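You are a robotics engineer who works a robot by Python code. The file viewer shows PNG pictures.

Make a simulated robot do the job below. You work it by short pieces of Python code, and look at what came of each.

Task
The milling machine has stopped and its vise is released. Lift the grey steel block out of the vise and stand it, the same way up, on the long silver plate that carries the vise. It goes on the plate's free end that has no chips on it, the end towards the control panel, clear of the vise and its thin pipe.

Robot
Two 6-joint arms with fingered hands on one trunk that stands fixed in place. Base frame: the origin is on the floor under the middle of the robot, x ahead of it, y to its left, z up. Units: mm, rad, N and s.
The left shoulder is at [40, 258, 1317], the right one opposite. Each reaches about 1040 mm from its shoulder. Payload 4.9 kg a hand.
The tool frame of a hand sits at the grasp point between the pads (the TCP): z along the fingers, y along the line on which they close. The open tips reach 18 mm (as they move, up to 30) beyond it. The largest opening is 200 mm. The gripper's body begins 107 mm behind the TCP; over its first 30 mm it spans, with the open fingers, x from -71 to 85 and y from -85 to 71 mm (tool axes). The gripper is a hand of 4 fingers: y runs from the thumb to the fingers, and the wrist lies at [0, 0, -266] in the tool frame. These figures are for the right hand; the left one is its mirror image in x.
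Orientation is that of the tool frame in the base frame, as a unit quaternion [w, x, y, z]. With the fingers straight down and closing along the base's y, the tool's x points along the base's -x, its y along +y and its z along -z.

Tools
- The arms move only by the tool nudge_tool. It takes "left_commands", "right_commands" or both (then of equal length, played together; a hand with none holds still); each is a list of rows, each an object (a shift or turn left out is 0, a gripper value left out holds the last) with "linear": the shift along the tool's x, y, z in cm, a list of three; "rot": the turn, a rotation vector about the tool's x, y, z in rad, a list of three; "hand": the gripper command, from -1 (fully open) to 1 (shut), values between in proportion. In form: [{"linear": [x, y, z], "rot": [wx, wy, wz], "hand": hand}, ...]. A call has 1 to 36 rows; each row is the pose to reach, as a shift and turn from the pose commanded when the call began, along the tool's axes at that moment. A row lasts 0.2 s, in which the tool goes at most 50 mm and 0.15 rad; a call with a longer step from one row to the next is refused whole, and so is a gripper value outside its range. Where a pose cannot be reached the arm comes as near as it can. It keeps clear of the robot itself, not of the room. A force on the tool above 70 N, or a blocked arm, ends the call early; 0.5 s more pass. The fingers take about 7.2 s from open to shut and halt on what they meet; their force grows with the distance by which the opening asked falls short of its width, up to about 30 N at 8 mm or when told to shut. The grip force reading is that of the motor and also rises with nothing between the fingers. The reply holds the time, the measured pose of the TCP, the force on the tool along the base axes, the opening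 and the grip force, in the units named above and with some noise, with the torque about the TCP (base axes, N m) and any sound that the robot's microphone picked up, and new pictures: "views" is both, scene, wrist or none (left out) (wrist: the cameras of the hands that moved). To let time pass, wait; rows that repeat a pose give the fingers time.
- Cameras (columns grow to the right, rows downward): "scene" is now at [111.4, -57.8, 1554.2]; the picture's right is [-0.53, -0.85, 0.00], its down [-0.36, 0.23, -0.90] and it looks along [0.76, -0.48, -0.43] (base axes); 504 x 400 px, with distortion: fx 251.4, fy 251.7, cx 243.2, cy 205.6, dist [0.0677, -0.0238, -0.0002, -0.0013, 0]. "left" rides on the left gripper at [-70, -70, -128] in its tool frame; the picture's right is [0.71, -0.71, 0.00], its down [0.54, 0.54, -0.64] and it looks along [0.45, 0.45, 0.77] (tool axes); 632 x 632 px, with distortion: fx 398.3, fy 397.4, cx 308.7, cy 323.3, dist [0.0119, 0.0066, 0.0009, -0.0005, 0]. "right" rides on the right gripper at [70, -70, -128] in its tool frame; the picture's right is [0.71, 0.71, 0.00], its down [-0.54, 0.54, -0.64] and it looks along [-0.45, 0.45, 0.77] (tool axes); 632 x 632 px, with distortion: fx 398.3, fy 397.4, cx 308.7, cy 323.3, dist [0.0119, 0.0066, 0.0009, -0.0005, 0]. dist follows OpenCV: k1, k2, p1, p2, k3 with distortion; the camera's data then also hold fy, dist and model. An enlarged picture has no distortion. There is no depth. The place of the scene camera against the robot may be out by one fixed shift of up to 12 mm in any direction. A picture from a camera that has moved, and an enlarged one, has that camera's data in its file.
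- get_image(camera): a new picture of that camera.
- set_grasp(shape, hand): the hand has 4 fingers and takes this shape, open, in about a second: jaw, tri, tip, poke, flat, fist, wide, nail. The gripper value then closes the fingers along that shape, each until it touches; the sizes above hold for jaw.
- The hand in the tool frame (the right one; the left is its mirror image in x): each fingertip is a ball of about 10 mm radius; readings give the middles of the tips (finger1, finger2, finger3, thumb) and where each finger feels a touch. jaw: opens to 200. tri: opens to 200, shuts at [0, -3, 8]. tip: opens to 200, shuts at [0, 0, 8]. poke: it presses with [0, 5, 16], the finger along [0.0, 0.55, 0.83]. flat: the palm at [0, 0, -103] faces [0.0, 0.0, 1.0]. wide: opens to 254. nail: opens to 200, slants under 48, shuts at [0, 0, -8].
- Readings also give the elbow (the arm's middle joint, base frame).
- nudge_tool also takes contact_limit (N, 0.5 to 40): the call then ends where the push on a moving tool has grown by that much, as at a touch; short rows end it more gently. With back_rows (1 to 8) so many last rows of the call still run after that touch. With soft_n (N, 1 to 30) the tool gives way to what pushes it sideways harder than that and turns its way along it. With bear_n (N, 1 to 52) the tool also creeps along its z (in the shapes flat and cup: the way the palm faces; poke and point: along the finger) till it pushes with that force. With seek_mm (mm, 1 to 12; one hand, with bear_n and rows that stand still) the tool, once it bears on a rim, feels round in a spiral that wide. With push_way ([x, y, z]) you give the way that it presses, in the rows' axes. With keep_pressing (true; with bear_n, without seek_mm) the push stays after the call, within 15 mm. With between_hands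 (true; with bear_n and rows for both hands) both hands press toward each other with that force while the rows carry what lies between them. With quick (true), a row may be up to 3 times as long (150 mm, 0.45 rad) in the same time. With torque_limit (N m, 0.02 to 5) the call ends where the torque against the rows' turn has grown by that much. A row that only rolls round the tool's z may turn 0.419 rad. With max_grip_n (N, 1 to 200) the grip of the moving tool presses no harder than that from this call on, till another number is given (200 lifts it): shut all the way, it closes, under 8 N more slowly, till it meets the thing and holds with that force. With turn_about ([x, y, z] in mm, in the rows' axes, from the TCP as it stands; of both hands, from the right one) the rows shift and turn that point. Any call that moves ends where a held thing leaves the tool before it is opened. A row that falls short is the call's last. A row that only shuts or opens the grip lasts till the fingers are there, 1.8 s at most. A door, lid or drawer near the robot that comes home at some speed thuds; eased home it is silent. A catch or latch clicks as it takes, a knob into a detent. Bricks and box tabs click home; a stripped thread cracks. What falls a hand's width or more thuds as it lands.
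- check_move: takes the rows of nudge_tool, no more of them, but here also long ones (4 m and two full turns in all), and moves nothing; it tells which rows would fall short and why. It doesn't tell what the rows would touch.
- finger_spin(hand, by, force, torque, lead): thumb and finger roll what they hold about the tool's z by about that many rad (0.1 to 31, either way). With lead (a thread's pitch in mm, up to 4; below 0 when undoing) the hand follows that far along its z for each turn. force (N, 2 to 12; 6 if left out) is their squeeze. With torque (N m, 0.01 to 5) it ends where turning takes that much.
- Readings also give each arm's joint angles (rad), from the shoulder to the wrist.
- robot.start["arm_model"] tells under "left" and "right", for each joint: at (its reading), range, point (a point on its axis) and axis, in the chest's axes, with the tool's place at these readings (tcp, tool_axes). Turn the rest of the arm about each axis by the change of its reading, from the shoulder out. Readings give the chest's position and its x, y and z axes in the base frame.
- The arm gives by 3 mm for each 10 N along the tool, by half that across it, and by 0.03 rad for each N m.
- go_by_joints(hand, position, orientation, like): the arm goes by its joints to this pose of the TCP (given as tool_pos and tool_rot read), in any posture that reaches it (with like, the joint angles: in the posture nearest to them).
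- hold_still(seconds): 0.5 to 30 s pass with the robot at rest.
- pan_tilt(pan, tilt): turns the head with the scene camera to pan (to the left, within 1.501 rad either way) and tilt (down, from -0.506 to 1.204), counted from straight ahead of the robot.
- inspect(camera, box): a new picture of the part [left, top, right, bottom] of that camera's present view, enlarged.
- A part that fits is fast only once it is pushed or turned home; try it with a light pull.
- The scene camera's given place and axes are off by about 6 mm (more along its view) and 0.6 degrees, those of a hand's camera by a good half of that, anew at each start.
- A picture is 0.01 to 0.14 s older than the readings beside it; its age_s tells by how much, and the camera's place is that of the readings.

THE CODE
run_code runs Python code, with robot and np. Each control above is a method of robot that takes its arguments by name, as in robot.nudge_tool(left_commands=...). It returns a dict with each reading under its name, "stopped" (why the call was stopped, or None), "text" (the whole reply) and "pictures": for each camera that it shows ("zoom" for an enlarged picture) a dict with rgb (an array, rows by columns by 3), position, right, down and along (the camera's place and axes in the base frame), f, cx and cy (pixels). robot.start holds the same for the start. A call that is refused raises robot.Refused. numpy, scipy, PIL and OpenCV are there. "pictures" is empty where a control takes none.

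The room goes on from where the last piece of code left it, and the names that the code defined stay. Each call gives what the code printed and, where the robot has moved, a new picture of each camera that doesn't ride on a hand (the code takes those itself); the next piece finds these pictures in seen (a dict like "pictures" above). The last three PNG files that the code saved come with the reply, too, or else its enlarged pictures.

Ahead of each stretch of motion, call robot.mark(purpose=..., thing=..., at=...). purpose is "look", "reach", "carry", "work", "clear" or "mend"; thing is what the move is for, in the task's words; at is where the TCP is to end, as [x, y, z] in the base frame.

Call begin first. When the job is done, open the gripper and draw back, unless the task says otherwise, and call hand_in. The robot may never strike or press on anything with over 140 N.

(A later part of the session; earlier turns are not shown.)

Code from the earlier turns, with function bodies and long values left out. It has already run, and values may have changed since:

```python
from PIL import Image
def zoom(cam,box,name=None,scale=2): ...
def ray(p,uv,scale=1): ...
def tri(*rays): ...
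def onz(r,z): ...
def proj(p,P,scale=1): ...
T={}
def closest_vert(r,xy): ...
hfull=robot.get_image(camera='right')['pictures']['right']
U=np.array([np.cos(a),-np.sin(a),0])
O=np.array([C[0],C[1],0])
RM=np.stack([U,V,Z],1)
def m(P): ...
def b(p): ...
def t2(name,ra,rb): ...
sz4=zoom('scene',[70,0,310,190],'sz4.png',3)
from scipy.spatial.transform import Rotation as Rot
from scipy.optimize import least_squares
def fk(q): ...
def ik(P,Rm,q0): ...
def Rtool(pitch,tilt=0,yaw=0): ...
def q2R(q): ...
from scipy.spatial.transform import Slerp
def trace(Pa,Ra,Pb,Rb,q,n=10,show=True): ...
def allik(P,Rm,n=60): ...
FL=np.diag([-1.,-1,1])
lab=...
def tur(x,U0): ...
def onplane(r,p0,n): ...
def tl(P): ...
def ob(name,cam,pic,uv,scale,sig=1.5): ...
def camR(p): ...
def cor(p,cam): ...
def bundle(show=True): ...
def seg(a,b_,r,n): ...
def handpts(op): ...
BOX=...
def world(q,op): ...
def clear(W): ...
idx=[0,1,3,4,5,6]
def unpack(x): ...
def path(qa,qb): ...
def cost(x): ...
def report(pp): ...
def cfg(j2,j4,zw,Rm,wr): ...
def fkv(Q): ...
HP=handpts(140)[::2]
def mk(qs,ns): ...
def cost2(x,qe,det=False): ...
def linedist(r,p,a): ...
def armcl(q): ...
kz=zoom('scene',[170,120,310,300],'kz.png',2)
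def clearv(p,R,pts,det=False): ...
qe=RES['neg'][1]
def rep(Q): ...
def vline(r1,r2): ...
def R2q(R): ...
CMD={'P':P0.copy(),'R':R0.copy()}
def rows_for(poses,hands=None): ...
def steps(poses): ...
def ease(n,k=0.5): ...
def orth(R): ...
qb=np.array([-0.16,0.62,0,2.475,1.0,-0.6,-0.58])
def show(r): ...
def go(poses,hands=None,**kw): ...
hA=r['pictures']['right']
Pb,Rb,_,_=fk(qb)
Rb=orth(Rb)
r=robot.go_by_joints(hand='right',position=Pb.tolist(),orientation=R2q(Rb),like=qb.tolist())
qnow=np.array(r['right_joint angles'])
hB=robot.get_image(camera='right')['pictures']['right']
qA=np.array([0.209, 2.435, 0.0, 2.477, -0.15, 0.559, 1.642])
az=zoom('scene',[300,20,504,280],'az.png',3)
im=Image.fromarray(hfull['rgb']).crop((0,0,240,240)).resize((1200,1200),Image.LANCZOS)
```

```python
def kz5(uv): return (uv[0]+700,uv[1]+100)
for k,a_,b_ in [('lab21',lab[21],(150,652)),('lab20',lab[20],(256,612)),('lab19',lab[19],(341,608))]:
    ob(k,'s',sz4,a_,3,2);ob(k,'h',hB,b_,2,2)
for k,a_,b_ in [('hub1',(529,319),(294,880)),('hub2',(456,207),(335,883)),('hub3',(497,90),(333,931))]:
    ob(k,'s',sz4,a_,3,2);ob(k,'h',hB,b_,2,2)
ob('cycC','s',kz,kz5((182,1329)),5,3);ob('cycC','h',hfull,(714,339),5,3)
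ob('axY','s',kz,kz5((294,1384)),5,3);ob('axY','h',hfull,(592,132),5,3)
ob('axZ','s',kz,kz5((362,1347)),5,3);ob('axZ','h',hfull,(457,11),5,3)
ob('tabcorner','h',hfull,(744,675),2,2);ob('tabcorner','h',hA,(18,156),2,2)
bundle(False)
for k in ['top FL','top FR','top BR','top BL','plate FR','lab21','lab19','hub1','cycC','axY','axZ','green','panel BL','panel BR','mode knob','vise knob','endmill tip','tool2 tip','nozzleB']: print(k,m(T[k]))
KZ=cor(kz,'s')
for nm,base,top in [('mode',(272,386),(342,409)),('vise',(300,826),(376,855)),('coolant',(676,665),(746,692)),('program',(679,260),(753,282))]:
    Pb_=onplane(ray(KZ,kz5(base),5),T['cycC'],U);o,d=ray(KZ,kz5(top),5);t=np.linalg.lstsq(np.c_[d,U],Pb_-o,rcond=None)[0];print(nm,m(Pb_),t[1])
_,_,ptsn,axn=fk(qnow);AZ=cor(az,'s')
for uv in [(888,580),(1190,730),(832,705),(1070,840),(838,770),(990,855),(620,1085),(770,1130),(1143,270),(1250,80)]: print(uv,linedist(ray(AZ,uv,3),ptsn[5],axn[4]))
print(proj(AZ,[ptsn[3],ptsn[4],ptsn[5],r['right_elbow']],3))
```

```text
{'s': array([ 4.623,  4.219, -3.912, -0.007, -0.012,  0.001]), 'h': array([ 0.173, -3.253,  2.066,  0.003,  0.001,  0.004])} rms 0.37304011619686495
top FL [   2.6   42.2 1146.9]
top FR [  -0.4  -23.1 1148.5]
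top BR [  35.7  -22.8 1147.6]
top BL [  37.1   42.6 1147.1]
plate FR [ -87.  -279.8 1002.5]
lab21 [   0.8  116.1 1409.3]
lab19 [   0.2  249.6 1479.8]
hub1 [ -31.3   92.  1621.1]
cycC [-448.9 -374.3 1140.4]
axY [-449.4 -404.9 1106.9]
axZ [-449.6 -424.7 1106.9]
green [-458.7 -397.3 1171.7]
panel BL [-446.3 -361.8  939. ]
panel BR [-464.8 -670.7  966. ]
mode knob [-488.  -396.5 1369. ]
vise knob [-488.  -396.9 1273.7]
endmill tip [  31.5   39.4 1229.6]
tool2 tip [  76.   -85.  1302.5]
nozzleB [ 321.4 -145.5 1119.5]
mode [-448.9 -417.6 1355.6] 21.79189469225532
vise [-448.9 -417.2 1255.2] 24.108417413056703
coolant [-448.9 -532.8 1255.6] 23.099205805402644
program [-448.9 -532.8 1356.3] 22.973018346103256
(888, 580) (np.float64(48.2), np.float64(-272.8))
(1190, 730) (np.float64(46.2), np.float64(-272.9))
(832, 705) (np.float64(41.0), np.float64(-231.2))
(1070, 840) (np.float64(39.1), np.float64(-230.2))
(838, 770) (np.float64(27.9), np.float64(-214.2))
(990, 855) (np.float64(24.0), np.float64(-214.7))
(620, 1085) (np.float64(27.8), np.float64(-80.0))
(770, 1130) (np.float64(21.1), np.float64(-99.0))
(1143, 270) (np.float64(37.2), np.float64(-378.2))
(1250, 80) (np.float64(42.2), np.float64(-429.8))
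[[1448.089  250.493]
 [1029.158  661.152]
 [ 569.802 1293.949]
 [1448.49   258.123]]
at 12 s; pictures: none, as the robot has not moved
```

```python
BOX['knobs']=([-480,-700,1230],[-380,-394,1380]);BOX['estop']=([-503,-700,980],[-380,-450,1130]);BOX['axis']=([-480,-445,1040],[-380,-394,1100]);BOX['panel']=([-455,-700,935],[-380,-360,1900])
LO=np.array([v[0] for v in BOX.values()],float);HI=np.array([v[1] for v in BOX.values()],float)
def clearv(p,R,pts,det=False):
    W=[np.einsum('nij,kj->nki',R,HP[:,:3])+p[:,None]];rad=[HP[:,3]]
    u=pts[:,4]-pts[:,5];u/=np.linalg.norm(u,axis=1)[:,None]
    ss=np.array([0,50,90,120,150,180,210,240,275,320,370]);W.append(pts[:,5,None]+u[:,None]*ss[None,:,None]);rad.append(np.array([55,44,32,32,32,32,32,43,50,48,45]))
    s=np.linspace(1,0,5)[None,:,None];W.append(pts[:,1,None]*(1-s)+pts[:,3,None]*s);rad.append(np.array([72,55,50,50,55]))
    W=np.concatenate(W,1);rad=np.concatenate(rad)
    Wm=((W-O)@RM)[:,:,None,:]
    dd=np.sqrt((np.maximum(np.maximum(LO-Wm,Wm-HI),0)**2).sum(-1))-rad[:,None];d=dd.min(-1)
    Ws=W[:,:-4];ds=np.sqrt((Ws[...,0]-10)**2+Ws[...,1]**2+np.maximum(Ws[...,2]-1560,0)**2)-150-rad[:-4]
    if det: return [(round(d[i].min()),list(BOX)[dd[i].min(0).argmin()],'hand' if d[i].argmin()<len(HP) else 'arm','self',round(ds[i].min())) for i in range(len(p))]
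    return np.minimum(d.min(1),ds.min(1))
j2s=(2.5,2.3,2.1,1.9,1.7,1.5,1.3,1.1,0.9,0.7,0.5)
for j4 in (2.40,2.46):
  print(j4,j2s)
  for j1 in (-0.6,-0.45,-0.3,-0.15,0,0.15,0.3):
    print(j1,clearv(*fkv(np.array([[j1,j2,0,j4,2,0.8,0] for j2 in j2s]))).round())
qe,_=ik(b([-85,8,1165]),Rtool(45,6),[1.02,0.06,0,1.13,2.38,1.7,1.39]);print(qe)
qc=np.array([-0.1,2.05,0,2.46,1.8,0.9,-0.9]);qd=np.array([-0.05,0.9,0,2.45,2.1,0.9,-0.1])
rep(mk([qnow,qc,qd,qe],[4,6,6]))
```

```text
2.4 (2.5, 2.3, 2.1, 1.9, 1.7, 1.5, 1.3, 1.1, 0.9, 0.7, 0.5)
-0.6 [21.  8.  2. 20. 44. 75. 71. 57. 44. 32. 22.]
-0.45 [42. 31. 12. 22. 39. 56. 74. 89. 77. 70. 65.]
-0.3 [61. 49. 27. 26. 33. 44. 63. 71. 82. 76. 74.]
-0.15 [68. 68. 51. 33. 31. 36. 46. 56. 76. 81. 71.]
0 [67. 72. 65. 41. 33. 32. 37. 46. 54. 83. 65.]
0.15 [71. 77. 77. 61. 38. 32. 32. 36. 39. 62. 54.]
0.3 [81. 89. 92. 73. 52. 35. 28. 23. 21. 44. 44.]
2.46 (2.5, 2.3, 2.1, 1.9, 1.7, 1.5, 1.3, 1.1, 0.9, 0.7, 0.5)
-0.6 [23. 14.  9. 26. 51. 81. 88. 80. 72. 64. 57.]
-0.45 [47. 38. 19. 29. 46. 67. 82. 99. 93. 83. 75.]
-0.3 [67. 56. 35. 34. 44. 56. 75. 80. 95. 87. 75.]
-0.15 [68. 68. 57. 42. 44. 49. 58. 63. 82. 89. 72.]
0 [65. 66. 71. 53. 46. 45. 50. 53. 60. 90. 64.]
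0.15 [69. 72. 80. 70. 51. 45. 42. 44. 43. 69. 56.]
0.3 [81. 88. 98. 88. 62. 48. 36. 30. 26. 47. 60.]
[0.838 0.029 0.    1.523 2.306 1.947 1.31 ]
[-0.59  2.53  2.47  1.79  1.44 -1.36] tcp [-408.   56. 1214.] z [0.5  0.86 0.04] y [-0.54  0.27  0.8 ] wr [-541. -173. 1202.] (26, 'panel', 'arm', 'self', 238)
[-0.47  2.41  2.47  1.79  1.3  -1.25] tcp [-398.   53. 1264.] z [0.49 0.86 0.11] y [-0.53  0.19  0.82] wr [-528. -176. 1234.] (39, 'panel', 'arm', 'self', 251)
[-0.35  2.29  2.46  1.8   1.17 -1.13] tcp [-394.   49. 1314.] z [0.47 0.86 0.18] y [-0.53  0.11  0.84] wr [-519. -180. 1265.] (51, 'panel', 'arm', 'self', 261)
[-0.22  2.17  2.46  1.8   1.04 -1.02] tcp [-395.   43. 1362.] z [0.45 0.86 0.25] y [-0.52  0.02  0.85] wr [-514. -185. 1296.] (55, 'knobs', 'arm', 'self', 268)
[-0.1   2.05  2.46  1.8   0.9  -0.9 ] tcp [-402.   37. 1410.] z [0.41 0.85 0.32] y [-0.51 -0.07  0.86] wr [-511. -190. 1326.] (59, 'knobs', 'arm', 'self', 272)
[-0.09  1.86  2.46  1.85  0.9  -0.77] tcp [-380.    7. 1424.] z [0.48 0.77 0.42] y [-0.31 -0.3   0.9 ] wr [-509. -197. 1313.] (45, 'knobs', 'arm', 'self', 276)
[-0.08  1.67  2.46  1.9   0.9  -0.63] tcp [-360.  -23. 1430.] z [0.56 0.67 0.49] y [-0.1  -0.53  0.84] wr [-508. -200. 1300.] (44, 'knobs', 'arm', 'self', 278)
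[-0.08  1.48  2.46  1.95  0.9  -0.5 ] tcp [-340.  -53. 1428.] z [0.63 0.56 0.54] y [ 0.08 -0.74  0.67] wr [-509. -201. 1286.] (46, 'knobs', 'arm', 'self', 278)
[-0.07  1.28  2.45  2.    0.9  -0.37] tcp [-323.  -80. 1419.] z [0.7  0.45 0.55] y [ 0.24 -0.88  0.41] wr [-510. -199. 1272.] (53, 'knobs', 'arm', 'self', 276)
[-0.06  1.09  2.45  2.05  0.9  -0.23] tcp [-308. -103. 1402.] z [0.77 0.34 0.54] y [ 0.35 -0.93  0.09] wr [-513. -194. 1259.] (55, 'estop', 'arm', 'self', 271)
[-0.05  0.9   2.45  2.1   0.9  -0.1 ] tcp [-296. -120. 1381.] z [0.83 0.25 0.5 ] y [ 0.41 -0.88 -0.24] wr [-516. -185. 1247.] (66, 'estop', 'arm', 'self', 265)
[0.1  0.75 2.3  2.13 1.07 0.14] tcp [-217. -194. 1363.] z [ 0.91 -0.03  0.41] y [ 0.28 -0.66 -0.69] wr [-460. -185. 1255.] (41, 'wallR', 'hand', 'self', 299)
[0.25 0.61 2.14 2.17 1.25 0.37] tcp [-156. -240. 1320.] z [ 0.95 -0.24  0.21] y [ 0.16 -0.23 -0.96] wr [-408. -177. 1263.] (41, 'axis', 'arm', 'self', 269)
[0.39 0.46 1.99 2.2  1.42 0.61] tcp [-109. -243. 1264.] z [ 0.95 -0.32 -0.04] y [ 0.06  0.28 -0.96] wr [-360. -158. 1274.] (48, 'panel', 'arm', 'self', 243)
[0.54 0.32 1.83 2.24 1.6  0.84] tcp [ -78. -199. 1210.] z [ 0.91 -0.28 -0.31] y [-0.02  0.71 -0.7 ] wr [-320. -124. 1291.] (46, 'turret', 'hand', 'self', 224)
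[0.69 0.17 1.68 2.27 1.77 1.08] tcp [ -68. -110. 1174.] z [ 0.83 -0.13 -0.54] y [-0.04  0.95 -0.3 ] wr [-290.  -75. 1316.] (33, 'vise', 'hand', 'self', 211)
[0.84 0.03 1.52 2.31 1.95 1.31] tcp [ -85.    8. 1165.] z [ 0.71  0.07 -0.7 ] y [-0.    0.99  0.1 ] wr [-273.  -12. 1352.] (53, 'vise', 'hand', 'self', 203)
at 12 s; pictures: none, as the robot has not moved
```

```python
from scipy.interpolate import PchipInterpolator
def wristik(qarm,Rm,w0):
    def f(x):
        R=fkv(np.array([[qarm[0],qarm[1],0,qarm[2],*x]]))[1][0];return Rot.from_matrix(R@Rm.T).as_rotvec()
    s=least_squares(f,w0);return np.array([qarm[0],qarm[1],0,qarm[2],*s.x])
Rg=Rtool(45,6)
knots=[0,5,9,13,17,22,28]
arm=PchipInterpolator(knots,np.array([[-0.592,2.523,2.468],[-0.12,2.15,2.455],[-0.03,1.6,2.45],[-0.06,1.05,2.45],[0.05,0.55,2.38],[0.38,0.2,2.05],[qe[0],qe[1],qe[3]]]))
sl=Slerp([0,1],Rot.from_matrix([CMD['R'],Rg]));so=PchipInterpolator([0,9,17,28],[0,0.4,0.65,1])
Q=[];w=qnow[4:]
for t in range(1,29):
    q=wristik(arm(t),sl(min(1,float(so(t)))).as_matrix(),w);w=q[4:];Q.append(q)
Q=np.array(Q);rep(Q)
for push in (0,2,4,8,15):
    poses=[(fk(q)[0]+np.array([0,-push*np.exp(-((q[1]-1.5)/0.45)**2),0]),orth(fk(q)[1])) for q in Q]
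    print(push,robot.check_move(right_commands=rows_for(poses))['text'])
print(steps(poses))
```

```text
[-0.46  2.47  2.46  1.93  1.21 -1.28] tcp [-388.   54. 1236.] z [ 0.52  0.85 -0.01] y [-0.52  0.33  0.79] wr [-527. -172. 1239.] (44, 'panel', 'arm', 'self', 251)
[-0.35  2.41  2.46  2.06  1.   -1.26] tcp [-373.   48. 1255.] z [ 0.55  0.83 -0.06] y [-0.5   0.38  0.78] wr [-519. -173. 1272.] (54, 'panel', 'arm', 'self', 259)
[-0.25  2.33  2.46  2.21  0.81 -1.29] tcp [-363.   40. 1269.] z [ 0.57  0.82 -0.11] y [-0.48  0.44  0.76] wr [-514. -177. 1299.] (63, 'doorL', 'hand', 'self', 265)
[-0.17  2.25  2.46  2.39  0.65 -1.42] tcp [-356.   29. 1276.] z [ 0.59  0.79 -0.16] y [-0.46  0.49  0.74] wr [-512. -182. 1318.] (70, 'doorL', 'hand', 'self', 268)
[-0.12  2.15  2.46  2.63  0.54 -1.64] tcp [-349.   18. 1274.] z [ 0.61  0.77 -0.2 ] y [-0.44  0.53  0.73] wr [-510. -187. 1327.] (70, 'knobs', 'arm', 'self', 272)
[-0.09  2.03  2.45  2.92  0.49 -1.98] tcp [-343.    6. 1265.] z [ 0.62  0.75 -0.24] y [-0.42  0.58  0.7 ] wr [-509. -192. 1329.] (58, 'knobs', 'arm', 'self', 275)
[-0.06  1.89  2.45  3.24  0.5  -2.41] tcp [-338.   -6. 1253.] z [ 0.64  0.72 -0.28] y [-0.39  0.61  0.68] wr [-507. -197. 1327.] (48, 'knobs', 'arm', 'self', 278)
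[-0.04  1.74  2.45  3.46  0.58 -2.79] tcp [-334.  -16. 1237.] z [ 0.65  0.69 -0.32] y [-0.37  0.65  0.66] wr [-506. -200. 1321.] (44, 'knobs', 'arm', 'self', 280)
[-0.03  1.6   2.45  3.55  0.69 -3.06] tcp [-330.  -25. 1218.] z [ 0.66  0.67 -0.35] y [-0.35  0.68  0.64] wr [-506. -201. 1310.] (42, 'knobs', 'arm', 'self', 281)
[-0.03  1.46  2.45  3.56  0.81 -3.27] tcp [-328.  -31. 1196.] z [ 0.67  0.64 -0.38] y [-0.33  0.72  0.61] wr [-506. -201. 1297.] (44, 'knobs', 'arm', 'self', 280)
[-0.04  1.32  2.45  3.53  0.92 -3.44] tcp [-328.  -37. 1174.] z [ 0.68  0.61 -0.41] y [-0.32  0.74  0.59] wr [-508. -200. 1282.] (49, 'knobs', 'arm', 'self', 278)
[-0.06  1.18  2.45  3.48  1.04 -3.6 ] tcp [-328.  -41. 1152.] z [ 0.68  0.59 -0.43] y [-0.3   0.77  0.57] wr [-510. -196. 1267.] (58, 'knobs', 'arm', 'self', 275)
[-0.06  1.05  2.45  3.42  1.15 -3.74] tcp [-330.  -43. 1134.] z [ 0.69  0.56 -0.46] y [-0.28  0.79  0.55] wr [-513. -192. 1255.] (54, 'estop', 'arm', 'self', 271)
[-0.05  0.92  2.44  3.35  1.26 -3.89] tcp [-329.  -45. 1120.] z [ 0.7   0.53 -0.48] y [-0.26  0.81  0.52] wr [-514. -187. 1247.] (63, 'estop', 'arm', 'self', 268)
[-0.02  0.78  2.43  3.27  1.38 -4.05] tcp [-324.  -45. 1110.] z [ 0.7   0.51 -0.5 ] y [-0.25  0.83  0.5 ] wr [-511. -180. 1243.] (79, 'estop', 'arm', 'self', 269)
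[ 0.01  0.65  2.41  3.19  1.49 -4.2 ] tcp [-317.  -44. 1103.] z [ 0.71  0.48 -0.52] y [-0.23  0.85  0.47] wr [-505. -172. 1242.] (93, 'axis', 'arm', 'self', 268)
[ 0.05  0.55  2.38  3.1   1.59 -4.32] tcp [-308.  -44. 1098.] z [ 0.71  0.45 -0.54] y [-0.21  0.87  0.45] wr [-497. -163. 1242.] (101, 'axis', 'arm', 'self', 238)
[ 0.1   0.46  2.34  3.01  1.67 -4.44] tcp [-295.  -43. 1094.] z [ 0.71  0.42 -0.56] y [-0.19  0.89  0.42] wr [-485. -154. 1244.] (102, 'sill', 'hand', 'self', 213)
[ 0.16  0.38  2.28  2.93  1.74 -4.54] tcp [-276.  -41. 1092.] z [ 0.72  0.39 -0.58] y [-0.17  0.9   0.39] wr [-466. -144. 1247.] (99, 'sill', 'hand', 'self', 192)
[ 0.23  0.31  2.21  2.84  1.79 -4.64] tcp [-252.  -37. 1092.] z [ 0.72  0.35 -0.6 ] y [-0.15  0.92  0.36] wr [-443. -131. 1251.] (99, 'sill', 'hand', 'self', 176)
[ 0.31  0.25  2.13  2.76  1.83 -4.72] tcp [-228.  -32. 1095.] z [ 0.72  0.32 -0.62] y [-0.13  0.93  0.33] wr [-419. -117. 1258.] (102, 'sill', 'hand', 'self', 167)
[ 0.38  0.2   2.05  2.68  1.87 -4.78] tcp [-205.  -26. 1099.] z [ 0.72  0.29 -0.63] y [-0.11  0.95  0.3 ] wr [-397. -103. 1267.] (103, 'table', 'hand', 'self', 164)
[ 0.45  0.16  1.97  2.61  1.89 -4.84] tcp [-184.  -21. 1105.] z [ 0.72  0.25 -0.65] y [-0.1   0.96  0.27] wr [-375.  -88. 1277.] (102, 'plate', 'hand', 'self', 164)
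[ 0.53  0.12  1.89  2.54  1.91 -4.88] tcp [-163.  -15. 1113.] z [ 0.72  0.22 -0.66] y [-0.08  0.97  0.24] wr [-354.  -73. 1289.] (96, 'plate', 'hand', 'self', 167)
[ 0.6   0.09  1.81  2.47  1.93 -4.92] tcp [-143.   -8. 1123.] z [ 0.72  0.18 -0.67] y [-0.06  0.98  0.2 ] wr [-334.  -56. 1302.] (96, 'plate', 'hand', 'self', 173)
[ 0.68  0.06  1.72  2.41  1.94 -4.94] tcp [-123.   -1. 1135.] z [ 0.71  0.15 -0.68] y [-0.04  0.98  0.17] wr [-313.  -40. 1317.] (81, 'vise', 'hand', 'self', 181)
[ 0.76  0.04  1.62  2.35  1.94 -4.96] tcp [-104.    5. 1149.] z [ 0.71  0.11 -0.69] y [-0.02  0.99  0.14] wr [-293.  -24. 1334.] (63, 'vise', 'hand', 'self', 191)
[ 0.84  0.03  1.52  2.31  1.95 -4.97] tcp [ -85.    8. 1165.] z [ 0.71  0.07 -0.7 ] y [-0.    0.99  0.1 ] wr [-273.  -12. 1352.] (53, 'vise', 'hand', 'self', 203)
0 right hand would fall short: row 7, 8, 9, 10, 11, 12, 13, 14, 18, 19, 20, 21, 22, 23, 24, 25, 26, 27, 28 (row 7: joint 4 at its end (1 is at the shoulder); short by 17.0 mm and 0.052 rad; another posture of the arm reaches the last pose)
right fingertips at the last pose, as now bent (base frame): [[723.0, -275.0, 1071.0], [860.0, -260.0, 1168.0], [902.0, -381.0, 1277.0], [793.0, -406.0, 1151.0]]
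2 right hand would fall short: row 7, 8, 9, 10, 11, 12, 13, 14, 18, 19, 20, 21, 22, 23, 24, 25, 26, 27, 28 (row 7: joint 4 at its end (1 is at the shoulder); short by 18.0 mm and 0.052 rad; another posture of the arm reaches the last pose)
right fingertips at the last pose, as now bent (base frame): [[723.0, -275.0, 1071.0], [860.0, -260.0, 1168.0], [902.0, -381.0, 1277.0], [793.0, -406.0, 1151.0]]
4 right hand would fall short: row 7, 8, 9, 10, 11, 12, 13, 14, 15, 18, 19, 20, 21, 22, 23, 24, 25, 26, 27, 28 (row 7: joint 4 at its end (1 is at the shoulder); short by 19.0 mm and 0.052 rad; another posture of the arm reaches the last pose)
right fingertips at the last pose, as now bent (base frame): [[723.0, -275.0, 1071.0], [860.0, -260.0, 1168.0], [902.0, -381.0, 1277.0], [793.0, -406.0, 1151.0]]
8 right hand would fall short: row 7, 8, 9, 10, 11, 12, 13, 14, 15, 18, 19, 20, 21, 22, 23, 24, 25, 26, 27, 28 (row 7: joint 4 at its end (1 is at the shoulder); short by 21.0 mm and 0.052 rad; another posture of the arm reaches the last pose)
right fingertips at the last pose, as now bent (base frame): [[723.0, -275.0, 1071.0], [860.0, -260.0, 1168.0], [902.0, -381.0, 1277.0], [793.0, -406.0, 1151.0]]
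15 right hand would fall short: row 6, 7, 8, 9, 10, 11, 12, 13, 14, 15, 18, 19, 20, 21, 22, 23, 24, 25, 26, 27, 28 (row 6: joint 4 at its end (1 is at the shoulder); short by 4.0 mm and 0.017 rad; another posture of the arm reaches the last pose)
right fingertips at the last pose, as now bent (base frame): [[723.0, -275.0, 1071.0], [860.0, -260.0, 1168.0], [902.0, -381.0, 1277.0], [793.0, -406.0, 1151.0]]
[(30, 0.06), (25, 0.06), (20, 0.06), (15, 0.06), (14, 0.05), (17, 0.05), (20, 0.05), (22, 0.05), (23, 0.05), (23, 0.04), (23, 0.04), (22, 0.04), (18, 0.04), (14, 0.04), (11, 0.04), (10, 0.04), (10, 0.04), (14, 0.04), (20, 0.04), (24, 0.04), (25, 0.04), (24, 0.04), (23, 0.04), (23, 0.04), (24, 0.04), (24, 0.04), (25, 0.04), (25, 0.04)]
at 12 s; pictures: scene
```

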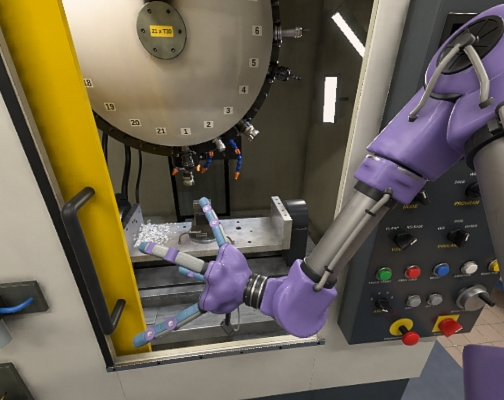

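```python
Rg=Rtool(45,6)@FL
qe,_=ik(b([-85,8,1165]),Rg,[1.02,0.06,0,1.13,2.38,1.7,-1.8]);print(qe)
K=np.array([[-0.592,2.523,0,2.468,1.792,1.427,-1.354],[-0.12,2.15,0,2.455,2.1,0.8,-1.25],[-0.03,1.6,0,2.45,2.4,0.8,-1.45],[-0.06,1.05,0,2.45,2.55,1.0,-1.7],[0.05,0.55,0,2.38,2.6,1.25,-1.9],[0.38,0.2,0,2.05,2.5,1.6,-1.9],qe])
sp=PchipInterpolator(knots,K);Q=sp(np.arange(1,29));rep(Q)
for push in (0,2,4,8,15):
    poses=[(fk(q)[0]+np.array([0,-push*np.exp(-((q[1]-1.5)/0.45)**2),0]),orth(fk(q)[1])) for q in Q]
    print(push,robot.check_move(right_commands=rows_for(poses))['text'].split('\n')[0])
print(steps(poses))
```

```text
[ 0.838  0.029  0.     1.523  2.306  1.947 -1.832]
[-0.46  2.47  2.46  1.85  1.24 -1.3 ] tcp [-400.   62. 1246.] z [0.48 0.88 0.03] y [-0.59  0.29  0.76] wr [-527. -172. 1239.] (44, 'panel', 'arm', 'self', 251)
[-0.35  2.41  2.46  1.91  1.07 -1.27] tcp [-393.   61. 1277.] z [0.47 0.88 0.02] y [-0.61  0.31  0.72] wr [-519. -173. 1272.] (54, 'panel', 'arm', 'self', 259)
[-0.25  2.33  2.46  1.97  0.93 -1.26] tcp [-385.   56. 1306.] z [0.48 0.87 0.03] y [-0.62  0.32  0.71] wr [-514. -177. 1299.] (65, 'panel', 'arm', 'self', 265)
[-0.17  2.25  2.46  2.03  0.83 -1.25] tcp [-377.   47. 1333.] z [0.51 0.86 0.06] y [-0.61  0.31  0.73] wr [-512. -182. 1318.] (71, 'panel', 'arm', 'self', 269)
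[-0.12  2.15  2.46  2.1   0.8  -1.25] tcp [-366.   35. 1358.] z [0.54 0.83 0.11] y [-0.56  0.26  0.79] wr [-510. -187. 1327.] (70, 'knobs', 'arm', 'self', 272)
[-0.09  2.03  2.45  2.18  0.8  -1.27] tcp [-351.   17. 1377.] z [0.59 0.79 0.18] y [-0.5   0.18  0.85] wr [-509. -192. 1329.] (58, 'knobs', 'arm', 'self', 275)
[-0.06  1.89  2.45  2.26  0.8  -1.32] tcp [-336.   -4. 1390.] z [0.64 0.73 0.24] y [-0.43  0.09  0.9 ] wr [-507. -197. 1327.] (48, 'knobs', 'arm', 'self', 278)
[-0.04  1.74  2.45  2.34  0.8  -1.39] tcp [-322.  -23. 1393.] z [0.69 0.67 0.27] y [-0.36 -0.    0.93] wr [-506. -200. 1321.] (44, 'knobs', 'arm', 'self', 280)
[-0.03  1.6   2.45  2.4   0.8  -1.45] tcp [-311.  -37. 1387.] z [0.73 0.62 0.29] y [-0.3  -0.09  0.95] wr [-506. -201. 1310.] (42, 'knobs', 'arm', 'self', 281)
[-0.03  1.46  2.45  2.45  0.82 -1.51] tcp [-300.  -52. 1374.] z [0.78 0.56 0.29] y [-0.22 -0.18  0.96] wr [-506. -201. 1297.] (44, 'knobs', 'arm', 'self', 280)
[-0.04  1.32  2.45  2.49  0.87 -1.58] tcp [-287.  -71. 1353.] z [0.83 0.49 0.27] y [-0.14 -0.28  0.95] wr [-508. -200. 1282.] (49, 'knobs', 'arm', 'self', 278)
[-0.06  1.18  2.45  2.53  0.94 -1.64] tcp [-275.  -88. 1327.] z [0.89 0.41 0.23] y [-0.06 -0.37  0.92] wr [-510. -196. 1267.] (58, 'knobs', 'arm', 'self', 275)
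[-0.06  1.05  2.45  2.55  1.   -1.7 ] tcp [-268. -102. 1302.] z [0.92 0.34 0.17] y [ 0.   -0.46  0.89] wr [-513. -192. 1255.] (54, 'estop', 'arm', 'self', 271)
[-0.05  0.92  2.44  2.57  1.06 -1.76] tcp [-261. -113. 1280.] z [0.95 0.28 0.12] y [ 0.05 -0.55  0.84] wr [-514. -187. 1247.] (63, 'estop', 'arm', 'self', 268)
[-0.02  0.78  2.43  2.58  1.12 -1.83] tcp [-252. -120. 1260.] z [0.97 0.22 0.06] y [ 0.09 -0.63  0.77] wr [-511. -180. 1243.] (79, 'estop', 'arm', 'self', 269)
[ 0.01  0.65  2.41  2.6   1.18 -1.88] tcp [-244. -123. 1241.] z [ 0.98  0.18 -0.  ] y [ 0.13 -0.7   0.7 ] wr [-505. -172. 1242.] (91, 'wallR', 'hand', 'self', 268)
[ 0.05  0.55  2.38  2.6   1.25 -1.9 ] tcp [-235. -122. 1224.] z [ 0.99  0.16 -0.07] y [ 0.16 -0.78  0.61] wr [-497. -163. 1242.] (94, 'wallR', 'hand', 'self', 238)
[ 0.1   0.46  2.34  2.59  1.32 -1.9 ] tcp [-224. -120. 1208.] z [ 0.98  0.13 -0.13] y [ 0.18 -0.84  0.5 ] wr [-485. -154. 1244.] (100, 'wallR', 'hand', 'self', 213)
[ 0.16  0.38  2.28  2.58  1.39 -1.9 ] tcp [-207. -115. 1192.] z [ 0.97  0.11 -0.2 ] y [ 0.18 -0.9   0.4 ] wr [-466. -144. 1247.] (109, 'wallR', 'hand', 'self', 192)
[ 0.23  0.31  2.21  2.55  1.46 -1.9 ] tcp [-189. -107. 1178.] z [ 0.96  0.09 -0.28] y [ 0.18 -0.93  0.31] wr [-443. -131. 1251.] (120, 'panel', 'arm', 'self', 176)
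[ 0.31  0.25  2.13  2.53  1.53 -1.9 ] tcp [-171.  -95. 1166.] z [ 0.93  0.08 -0.35] y [ 0.17 -0.96  0.23] wr [-419. -117. 1258.] (122, 'turret', 'hand', 'self', 167)
[ 0.38  0.2   2.05  2.5   1.6  -1.9 ] tcp [-155.  -82. 1158.] z [ 0.91  0.08 -0.41] y [ 0.16 -0.97  0.16] wr [-397. -103. 1267.] (104, 'turret', 'hand', 'self', 164)
[ 0.45  0.16  1.97  2.47  1.66 -1.9 ] tcp [-142.  -66. 1152.] z [ 0.88  0.08 -0.47] y [ 0.14 -0.98  0.1 ] wr [-375.  -88. 1277.] (91, 'turret', 'hand', 'self', 164)
[ 0.53  0.12  1.89  2.45  1.72 -1.89] tcp [-129.  -49. 1150.] z [ 0.85  0.09 -0.52] y [ 0.13 -0.99  0.04] wr [-354.  -73. 1289.] (82, 'turret', 'hand', 'self', 167)
[ 0.6   0.09  1.81  2.41  1.78 -1.88] tcp [-118.  -31. 1149.] z [ 0.81  0.09 -0.57] y [ 0.11 -0.99 -0.01] wr [-334.  -56. 1302.] (78, 'turret', 'hand', 'self', 173)
[ 0.68  0.06  1.72  2.38  1.84 -1.86] tcp [-107.  -14. 1152.] z [ 0.78  0.1  -0.62] y [ 0.08 -1.   -0.06] wr [-313.  -40. 1317.] (72, 'vise', 'hand', 'self', 181)
[ 0.76  0.04  1.62  2.34  1.89 -1.85] tcp [ -96.   -0. 1157.] z [ 0.74  0.09 -0.66] y [ 0.04 -1.   -0.09] wr [-293.  -24. 1334.] (60, 'vise', 'hand', 'self', 191)
[ 0.84  0.03  1.52  2.31  1.95 -1.83] tcp [ -85.    8. 1165.] z [ 0.71  0.07 -0.7 ] y [-0.   -0.99 -0.1 ] wr [-273.  -12. 1352.] (53, 'vise', 'hand', 'self', 203)
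0 every row is in reach
2 right hand would fall short: row 9 (row 9: the arm can't take that pose from this posture; short by 11.0 mm and 0.07 rad; another posture of the arm reaches the last pose)
4 right hand would fall short: row 9, 10 (row 9: the arm can't take that pose from this posture; short by 20.0 mm and 0.14 rad; another posture of the arm reaches the last pose)
8 right hand would fall short: row 8, 9, 10, 11, 12 (row 8: the arm can't take that pose from this posture; short by 15.0 mm and 0.087 rad; another posture of the arm reaches the last pose)
15 right hand would fall short: row 8, 9, 10, 11, 12 (row 8: the arm can't take that pose from this posture; short by 28.0 mm and 0.14 rad; another posture of the arm reaches the last pose)
[(34, 0.07), (32, 0.05), (31, 0.02), (30, 0.05), (30, 0.11), (32, 0.15), (31, 0.15), (28, 0.15), (22, 0.13), (23, 0.14), (29, 0.16), (31, 0.16), (28, 0.15), (24, 0.14), (22, 0.14), (21, 0.14), (19, 0.14), (20, 0.14), (23, 0.13), (25, 0.13), (24, 0.11), (22, 0.1), (21, 0.09), (22, 0.09), (21, 0.08), (20, 0.08), (18, 0.07), (16, 0.07)]
at 12 s; pictures: scene
```

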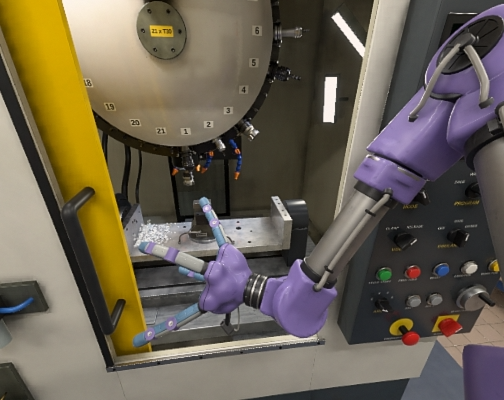

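```python
for nm,p in [('grasp',[18,10,1137]),('place',[-15,-180,1040])]:
  for pit in (40,45,50):
    for tilt,yaw in [(0,0),(6,0),(6,-8),(6,-15)]:
        q,e=ik(b(p),Rtool(pit,tilt,yaw)@FL,qe);print(nm,pit,tilt,yaw,q[idx].round(2),m(fk(q)[2][3]))
tt=np.linspace(0,15,19)[1:]
for push in (-1,0,0.5,1):
    for name,ts in [('rows',np.r_[tt,np.linspace(15,28,14)[1:]]),('fine',np.r_[2,4,np.arange(5,15,15/36),17,20,24,28])]:
        Q=sp(ts);poses=[(fk(q)[0]+np.array([0,-push*np.exp(-((q[1]-1.5)/0.45)**2),0]),orth(fk(q)[1])) for q in Q]
        c=robot.check_move(right_commands=rows_for(poses));print(push,name,c['text'].split('\n')[0])
ft=np.array(c['right fingertips at the last pose, as now bent (base frame)']);print((ft-(poses[-1][0]+np.array(r['right_fingertips'])@poses[-1][1].T)).round(1))
```

```text
grasp 40 0 0 [ 0.99  0.05  1.1   2.41  1.51 -1.65] [-518.6 -131.5 1139.3]
grasp 40 6 0 [ 0.97  0.08  1.14  2.52  1.5  -1.59] [-518.1 -143.4 1132.7]
grasp 40 6 -8 [ 1.    0.03  1.08  2.35  1.52 -1.45] [-519.5 -124.7 1142.5]
grasp 40 6 -15 [ 1.04 -0.    1.    2.22  1.54 -1.33] [-518.7 -109.6 1156.1]
grasp 45 0 0 [ 1.06  0.06  1.01  2.42  1.59 -1.69] [-506.9 -129.5 1162.8]
grasp 45 6 0 [ 1.03  0.09  1.06  2.53  1.58 -1.64] [-506.3 -142.1 1154.8]
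grasp 45 6 -8 [ 1.06  0.05  1.    2.38  1.59 -1.5 ] [-507.8 -125.5 1164.1]
grasp 45 6 -15 [ 1.1   0.01  0.93  2.26  1.61 -1.38] [-507.5 -111.8 1177.2]
grasp 50 0 0 [ 1.13  0.07  0.9   2.43  1.66 -1.72] [-495.8 -127.7 1189.9]
grasp 50 6 0 [ 1.11  0.1   0.96  2.54  1.65 -1.69] [-495.1 -140.7 1180.1]
grasp 50 6 -8 [ 1.13  0.06  0.91  2.41  1.65 -1.54] [-496.7 -126.2 1189. ]
grasp 50 6 -15 [ 1.17  0.03  0.84  2.31  1.66 -1.41] [-496.8 -114.1 1201.8]
place 40 0 0 [ 0.59  0.43  1.45  2.82  1.46 -1.64] [-564.4 -302.4 1053.5]
place 40 6 0 [ 0.57  0.47  1.46  2.94  1.41 -1.57] [-566.2 -319.  1055.6]
place 40 6 -8 [ 0.6   0.4   1.45  2.75  1.47 -1.46] [-564.3 -292.7 1052. ]
place 40 6 -15 [ 0.63  0.34  1.42  2.58  1.53 -1.38] [-561.3 -268.7 1052.3]
place 45 0 0 [ 0.65  0.42  1.4   2.8   1.57 -1.72] [-550.  -293.6 1067. ]
place 45 6 0 [ 0.63  0.47  1.4   2.94  1.53 -1.65] [-551.9 -311.1 1068.5]
place 45 6 -8 [ 0.66  0.41  1.4   2.76  1.57 -1.54] [-550.4 -288.2 1065.7]
place 45 6 -15 [ 0.68  0.35  1.37  2.61  1.62 -1.45] [-547.9 -266.9 1066.3]
place 50 0 0 [ 0.72  0.41  1.33  2.78  1.67 -1.79] [-535.7 -284.1 1082.2]
place 50 6 0 [ 0.7   0.46  1.34  2.92  1.63 -1.73] [-537.6 -302.  1083. ]
place 50 6 -8 [ 0.72  0.41  1.33  2.76  1.67 -1.61] [-536.6 -282.5 1080.9]
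place 50 6 -15 [ 0.74  0.36  1.31  2.63  1.71 -1.52] [-534.6 -264.2 1081.7]
-1 rows right hand would fall short: row 21, 22, 23, 24, 25, 26, 27, 28, 29, 30, 31 (row 21: joint 2 at its end (1 is at the shoulder); short by 19.0 mm and 0.14 rad; another posture of the arm reaches the last pose)
-1 fine every row is in reach
0 rows every row is in reach
0 fine every row is in reach
0.5 rows every row is in reach
0.5 fine right hand would fall short: row 13 (row 13: the arm can't take that pose from this posture; short by 7.0 mm and 0.035 rad; another posture of the arm reaches the last pose)
1 rows every row is in reach
1 fine right hand would fall short: row 13 (row 13: the arm can't take that pose from this posture; short by 10.0 mm and 0.052 rad; another posture of the arm reaches the last pose)
[[ 0.5 -0.5  0.3]
 [-0.1 -0.4  0. ]
 [ 0.2  0.2 -0.4]
 [ 0.3  0.7  0.1]]
at 12 s; pictures: scene
```

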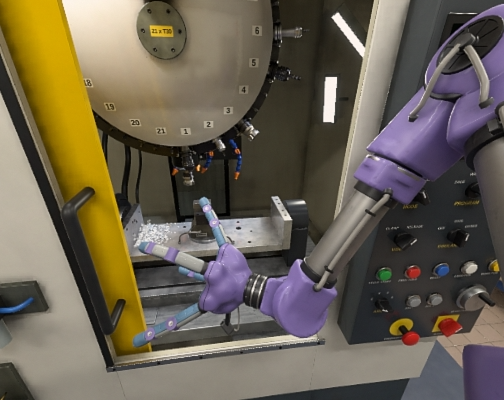

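```python
ts=np.r_[tt,np.linspace(15,28,14)[1:]]
Q=sp(ts);poses=[(fk(q)[0]+np.array([0,-0.4*np.exp(-((q[1]-1.5)/0.45)**2),0]),orth(fk(q)[1])) for q in Q]
c=robot.check_move(right_commands=rows_for(poses))['text'];print(c,steps(poses))
assert c.startswith('every')
robot.mark(purpose='reach',thing='grey steel block',at=poses[16][0].tolist())
r=go(poses[:17],np.linspace(-0.42,0.0,18)[1:],views='wrist')
hC=r['pictures']['right'];Image.fromarray(hC['rgb']).resize((1264,1264),Image.LANCZOS).save('hC.png')
qnow=np.array(r['right_joint angles']);print(qnow-Q[16])
```

```text
every row is in reach
right fingertips at the last pose, as now bent (base frame): [[902.0, -381.0, 1277.0], [793.0, -405.0, 1151.0], [723.0, -275.0, 1071.0], [860.0, -259.0, 1168.0]] [(29, 0.06), (27, 0.05), (26, 0.03), (25, 0.02), (25, 0.05), (24, 0.1), (25, 0.12), (25, 0.13), (22, 0.13), (18, 0.12), (16, 0.11), (20, 0.12), (25, 0.13), (28, 0.14), (27, 0.13), (23, 0.12), (20, 0.11), (19, 0.11), (21, 0.14), (19, 0.14), (20, 0.14), (23, 0.13), (25, 0.13), (24, 0.11), (22, 0.1), (21, 0.09), (22, 0.09), (21, 0.08), (20, 0.08), (18, 0.07), (16, 0.07)]
None
t: 15.5
right_tool_pos: [613.6, -369.7, 1279.6]
right_tool_rot: [0.401, 0.61, 0.267, 0.63]
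right_wrist_force: [0.7, 0.2, -0.3]
right_moment: [-0.01, -0.02, 0.02]
right_grip_width: 98.8
right_grasp_force: 0.0
right_shape: tip
right_fingertips: [[145.2, -0.6, -12.0], [-0.4, 59.7, 8.6], [-143.4, -0.3, -11.3], [0.3, -60.3, 9.6]]
right_joint angles: [-0.042, 0.906, 0.0, 2.438, 2.578, 1.065, -1.761]
right_elbow: [65.3, -551.7, 1084.6]
right joints allow a turn about the tool's z of: [3.491, -2.269]
head pan, tilt: [-0.562, 0.45]
M [-257.4 -113.9 1279.6]
err [ 1.999 -0.338  3.229] [0.    0.003 0.002]
[ 0.005  0.014  0.    -0.004  0.007 -0.003  0.013]
at 16 s; pictures: scene, hC.png
```

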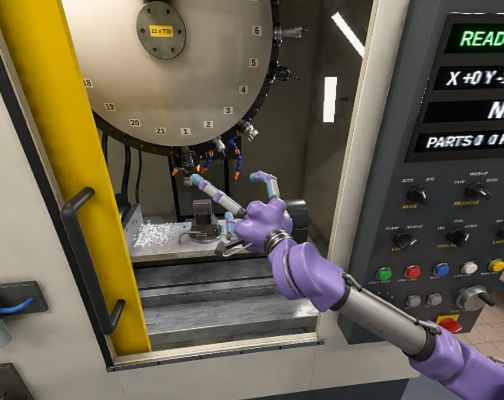

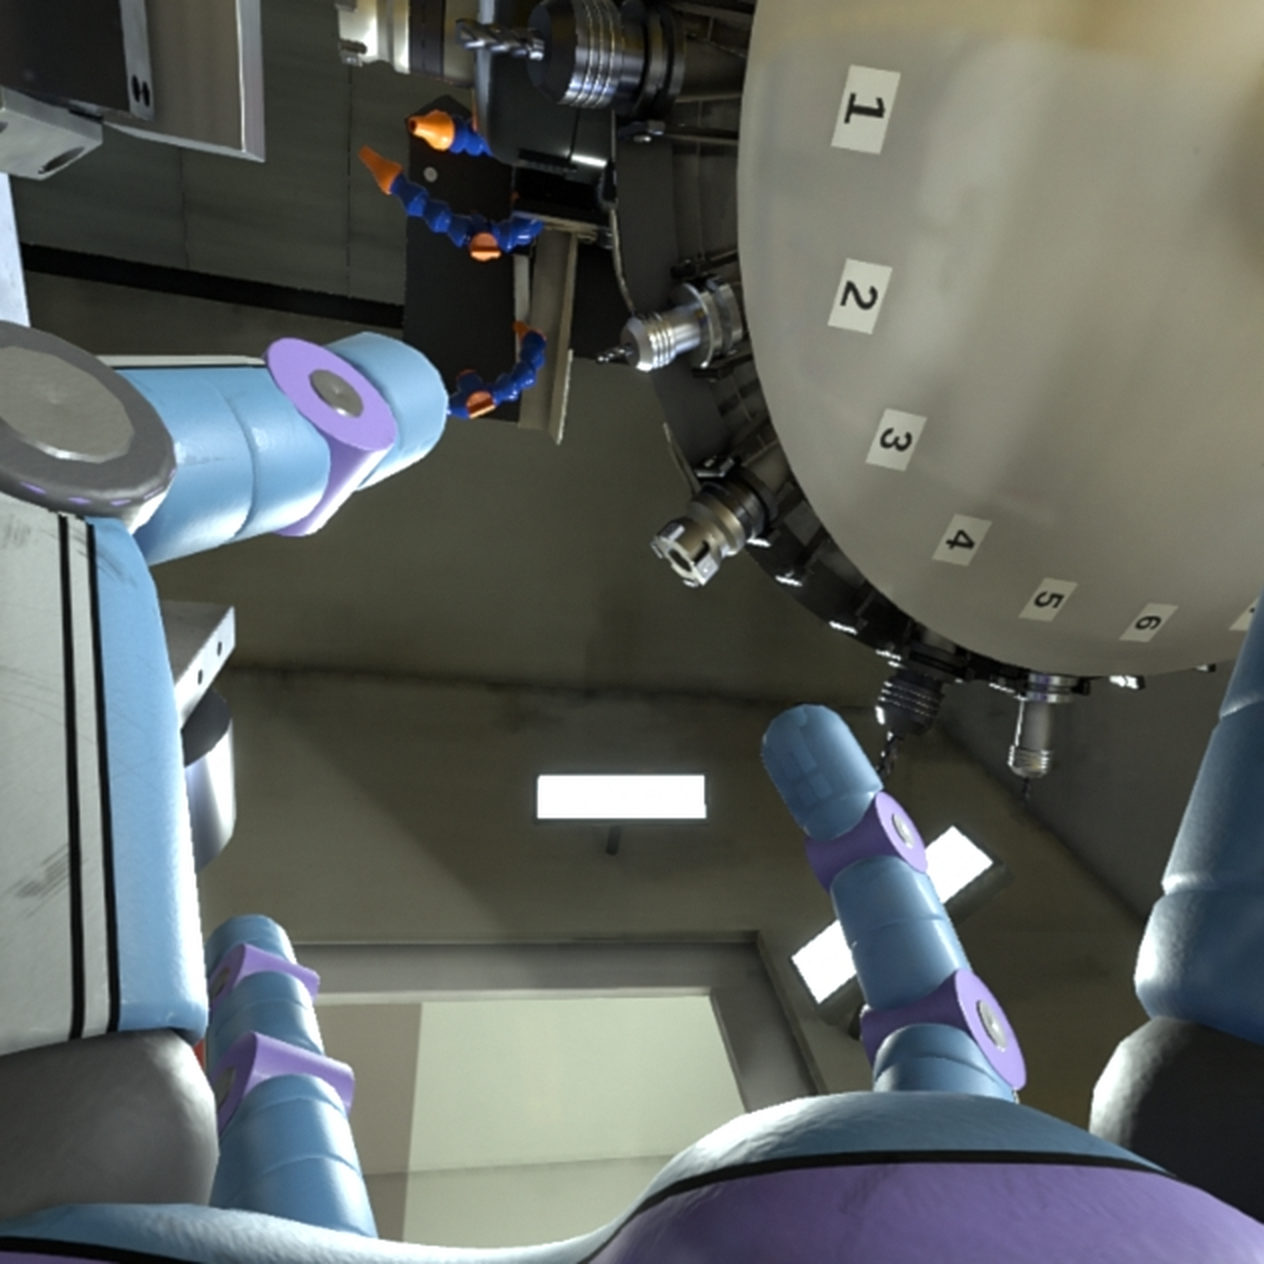

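```python
c1=zoom('right',[160,0,400,240],'c1.png',2)
c2=zoom('right',[0,0,150,150],'c2.png',2)
print(hC['position'],hC['age_s'])
hC2=robot.get_image(camera='right')['pictures']['right'];Image.fromarray(hC2['rgb']).resize((1264,1264),Image.LANCZOS).save('hC2.png')
```

```text
{'position': array([ 504.4, -254. , 1244.6]), 'right': array([-0.082,  0.205,  0.975]), 'down': array([-0.762, -0.643,  0.071]), 'along': array([ 0.642, -0.738,  0.209]), 'f': 1050.8, 'cx': 391.1, 'cy': 849.6, 'age_s': 0.022} (632, 632, 3)
{'position': array([ 504.4, -254. , 1244.6]), 'right': array([-0.082,  0.205,  0.975]), 'down': array([-0.762, -0.643,  0.071]), 'along': array([ 0.642, -0.738,  0.209]), 'f': 1695.0, 'cx': 1296.9, 'cy': 1362.8, 'age_s': 0.022} (632, 632, 3)
[ 504.4 -254.  1244.6] 0.022
at 16 s; pictures: c1.png, c2.png, hC2.png
```

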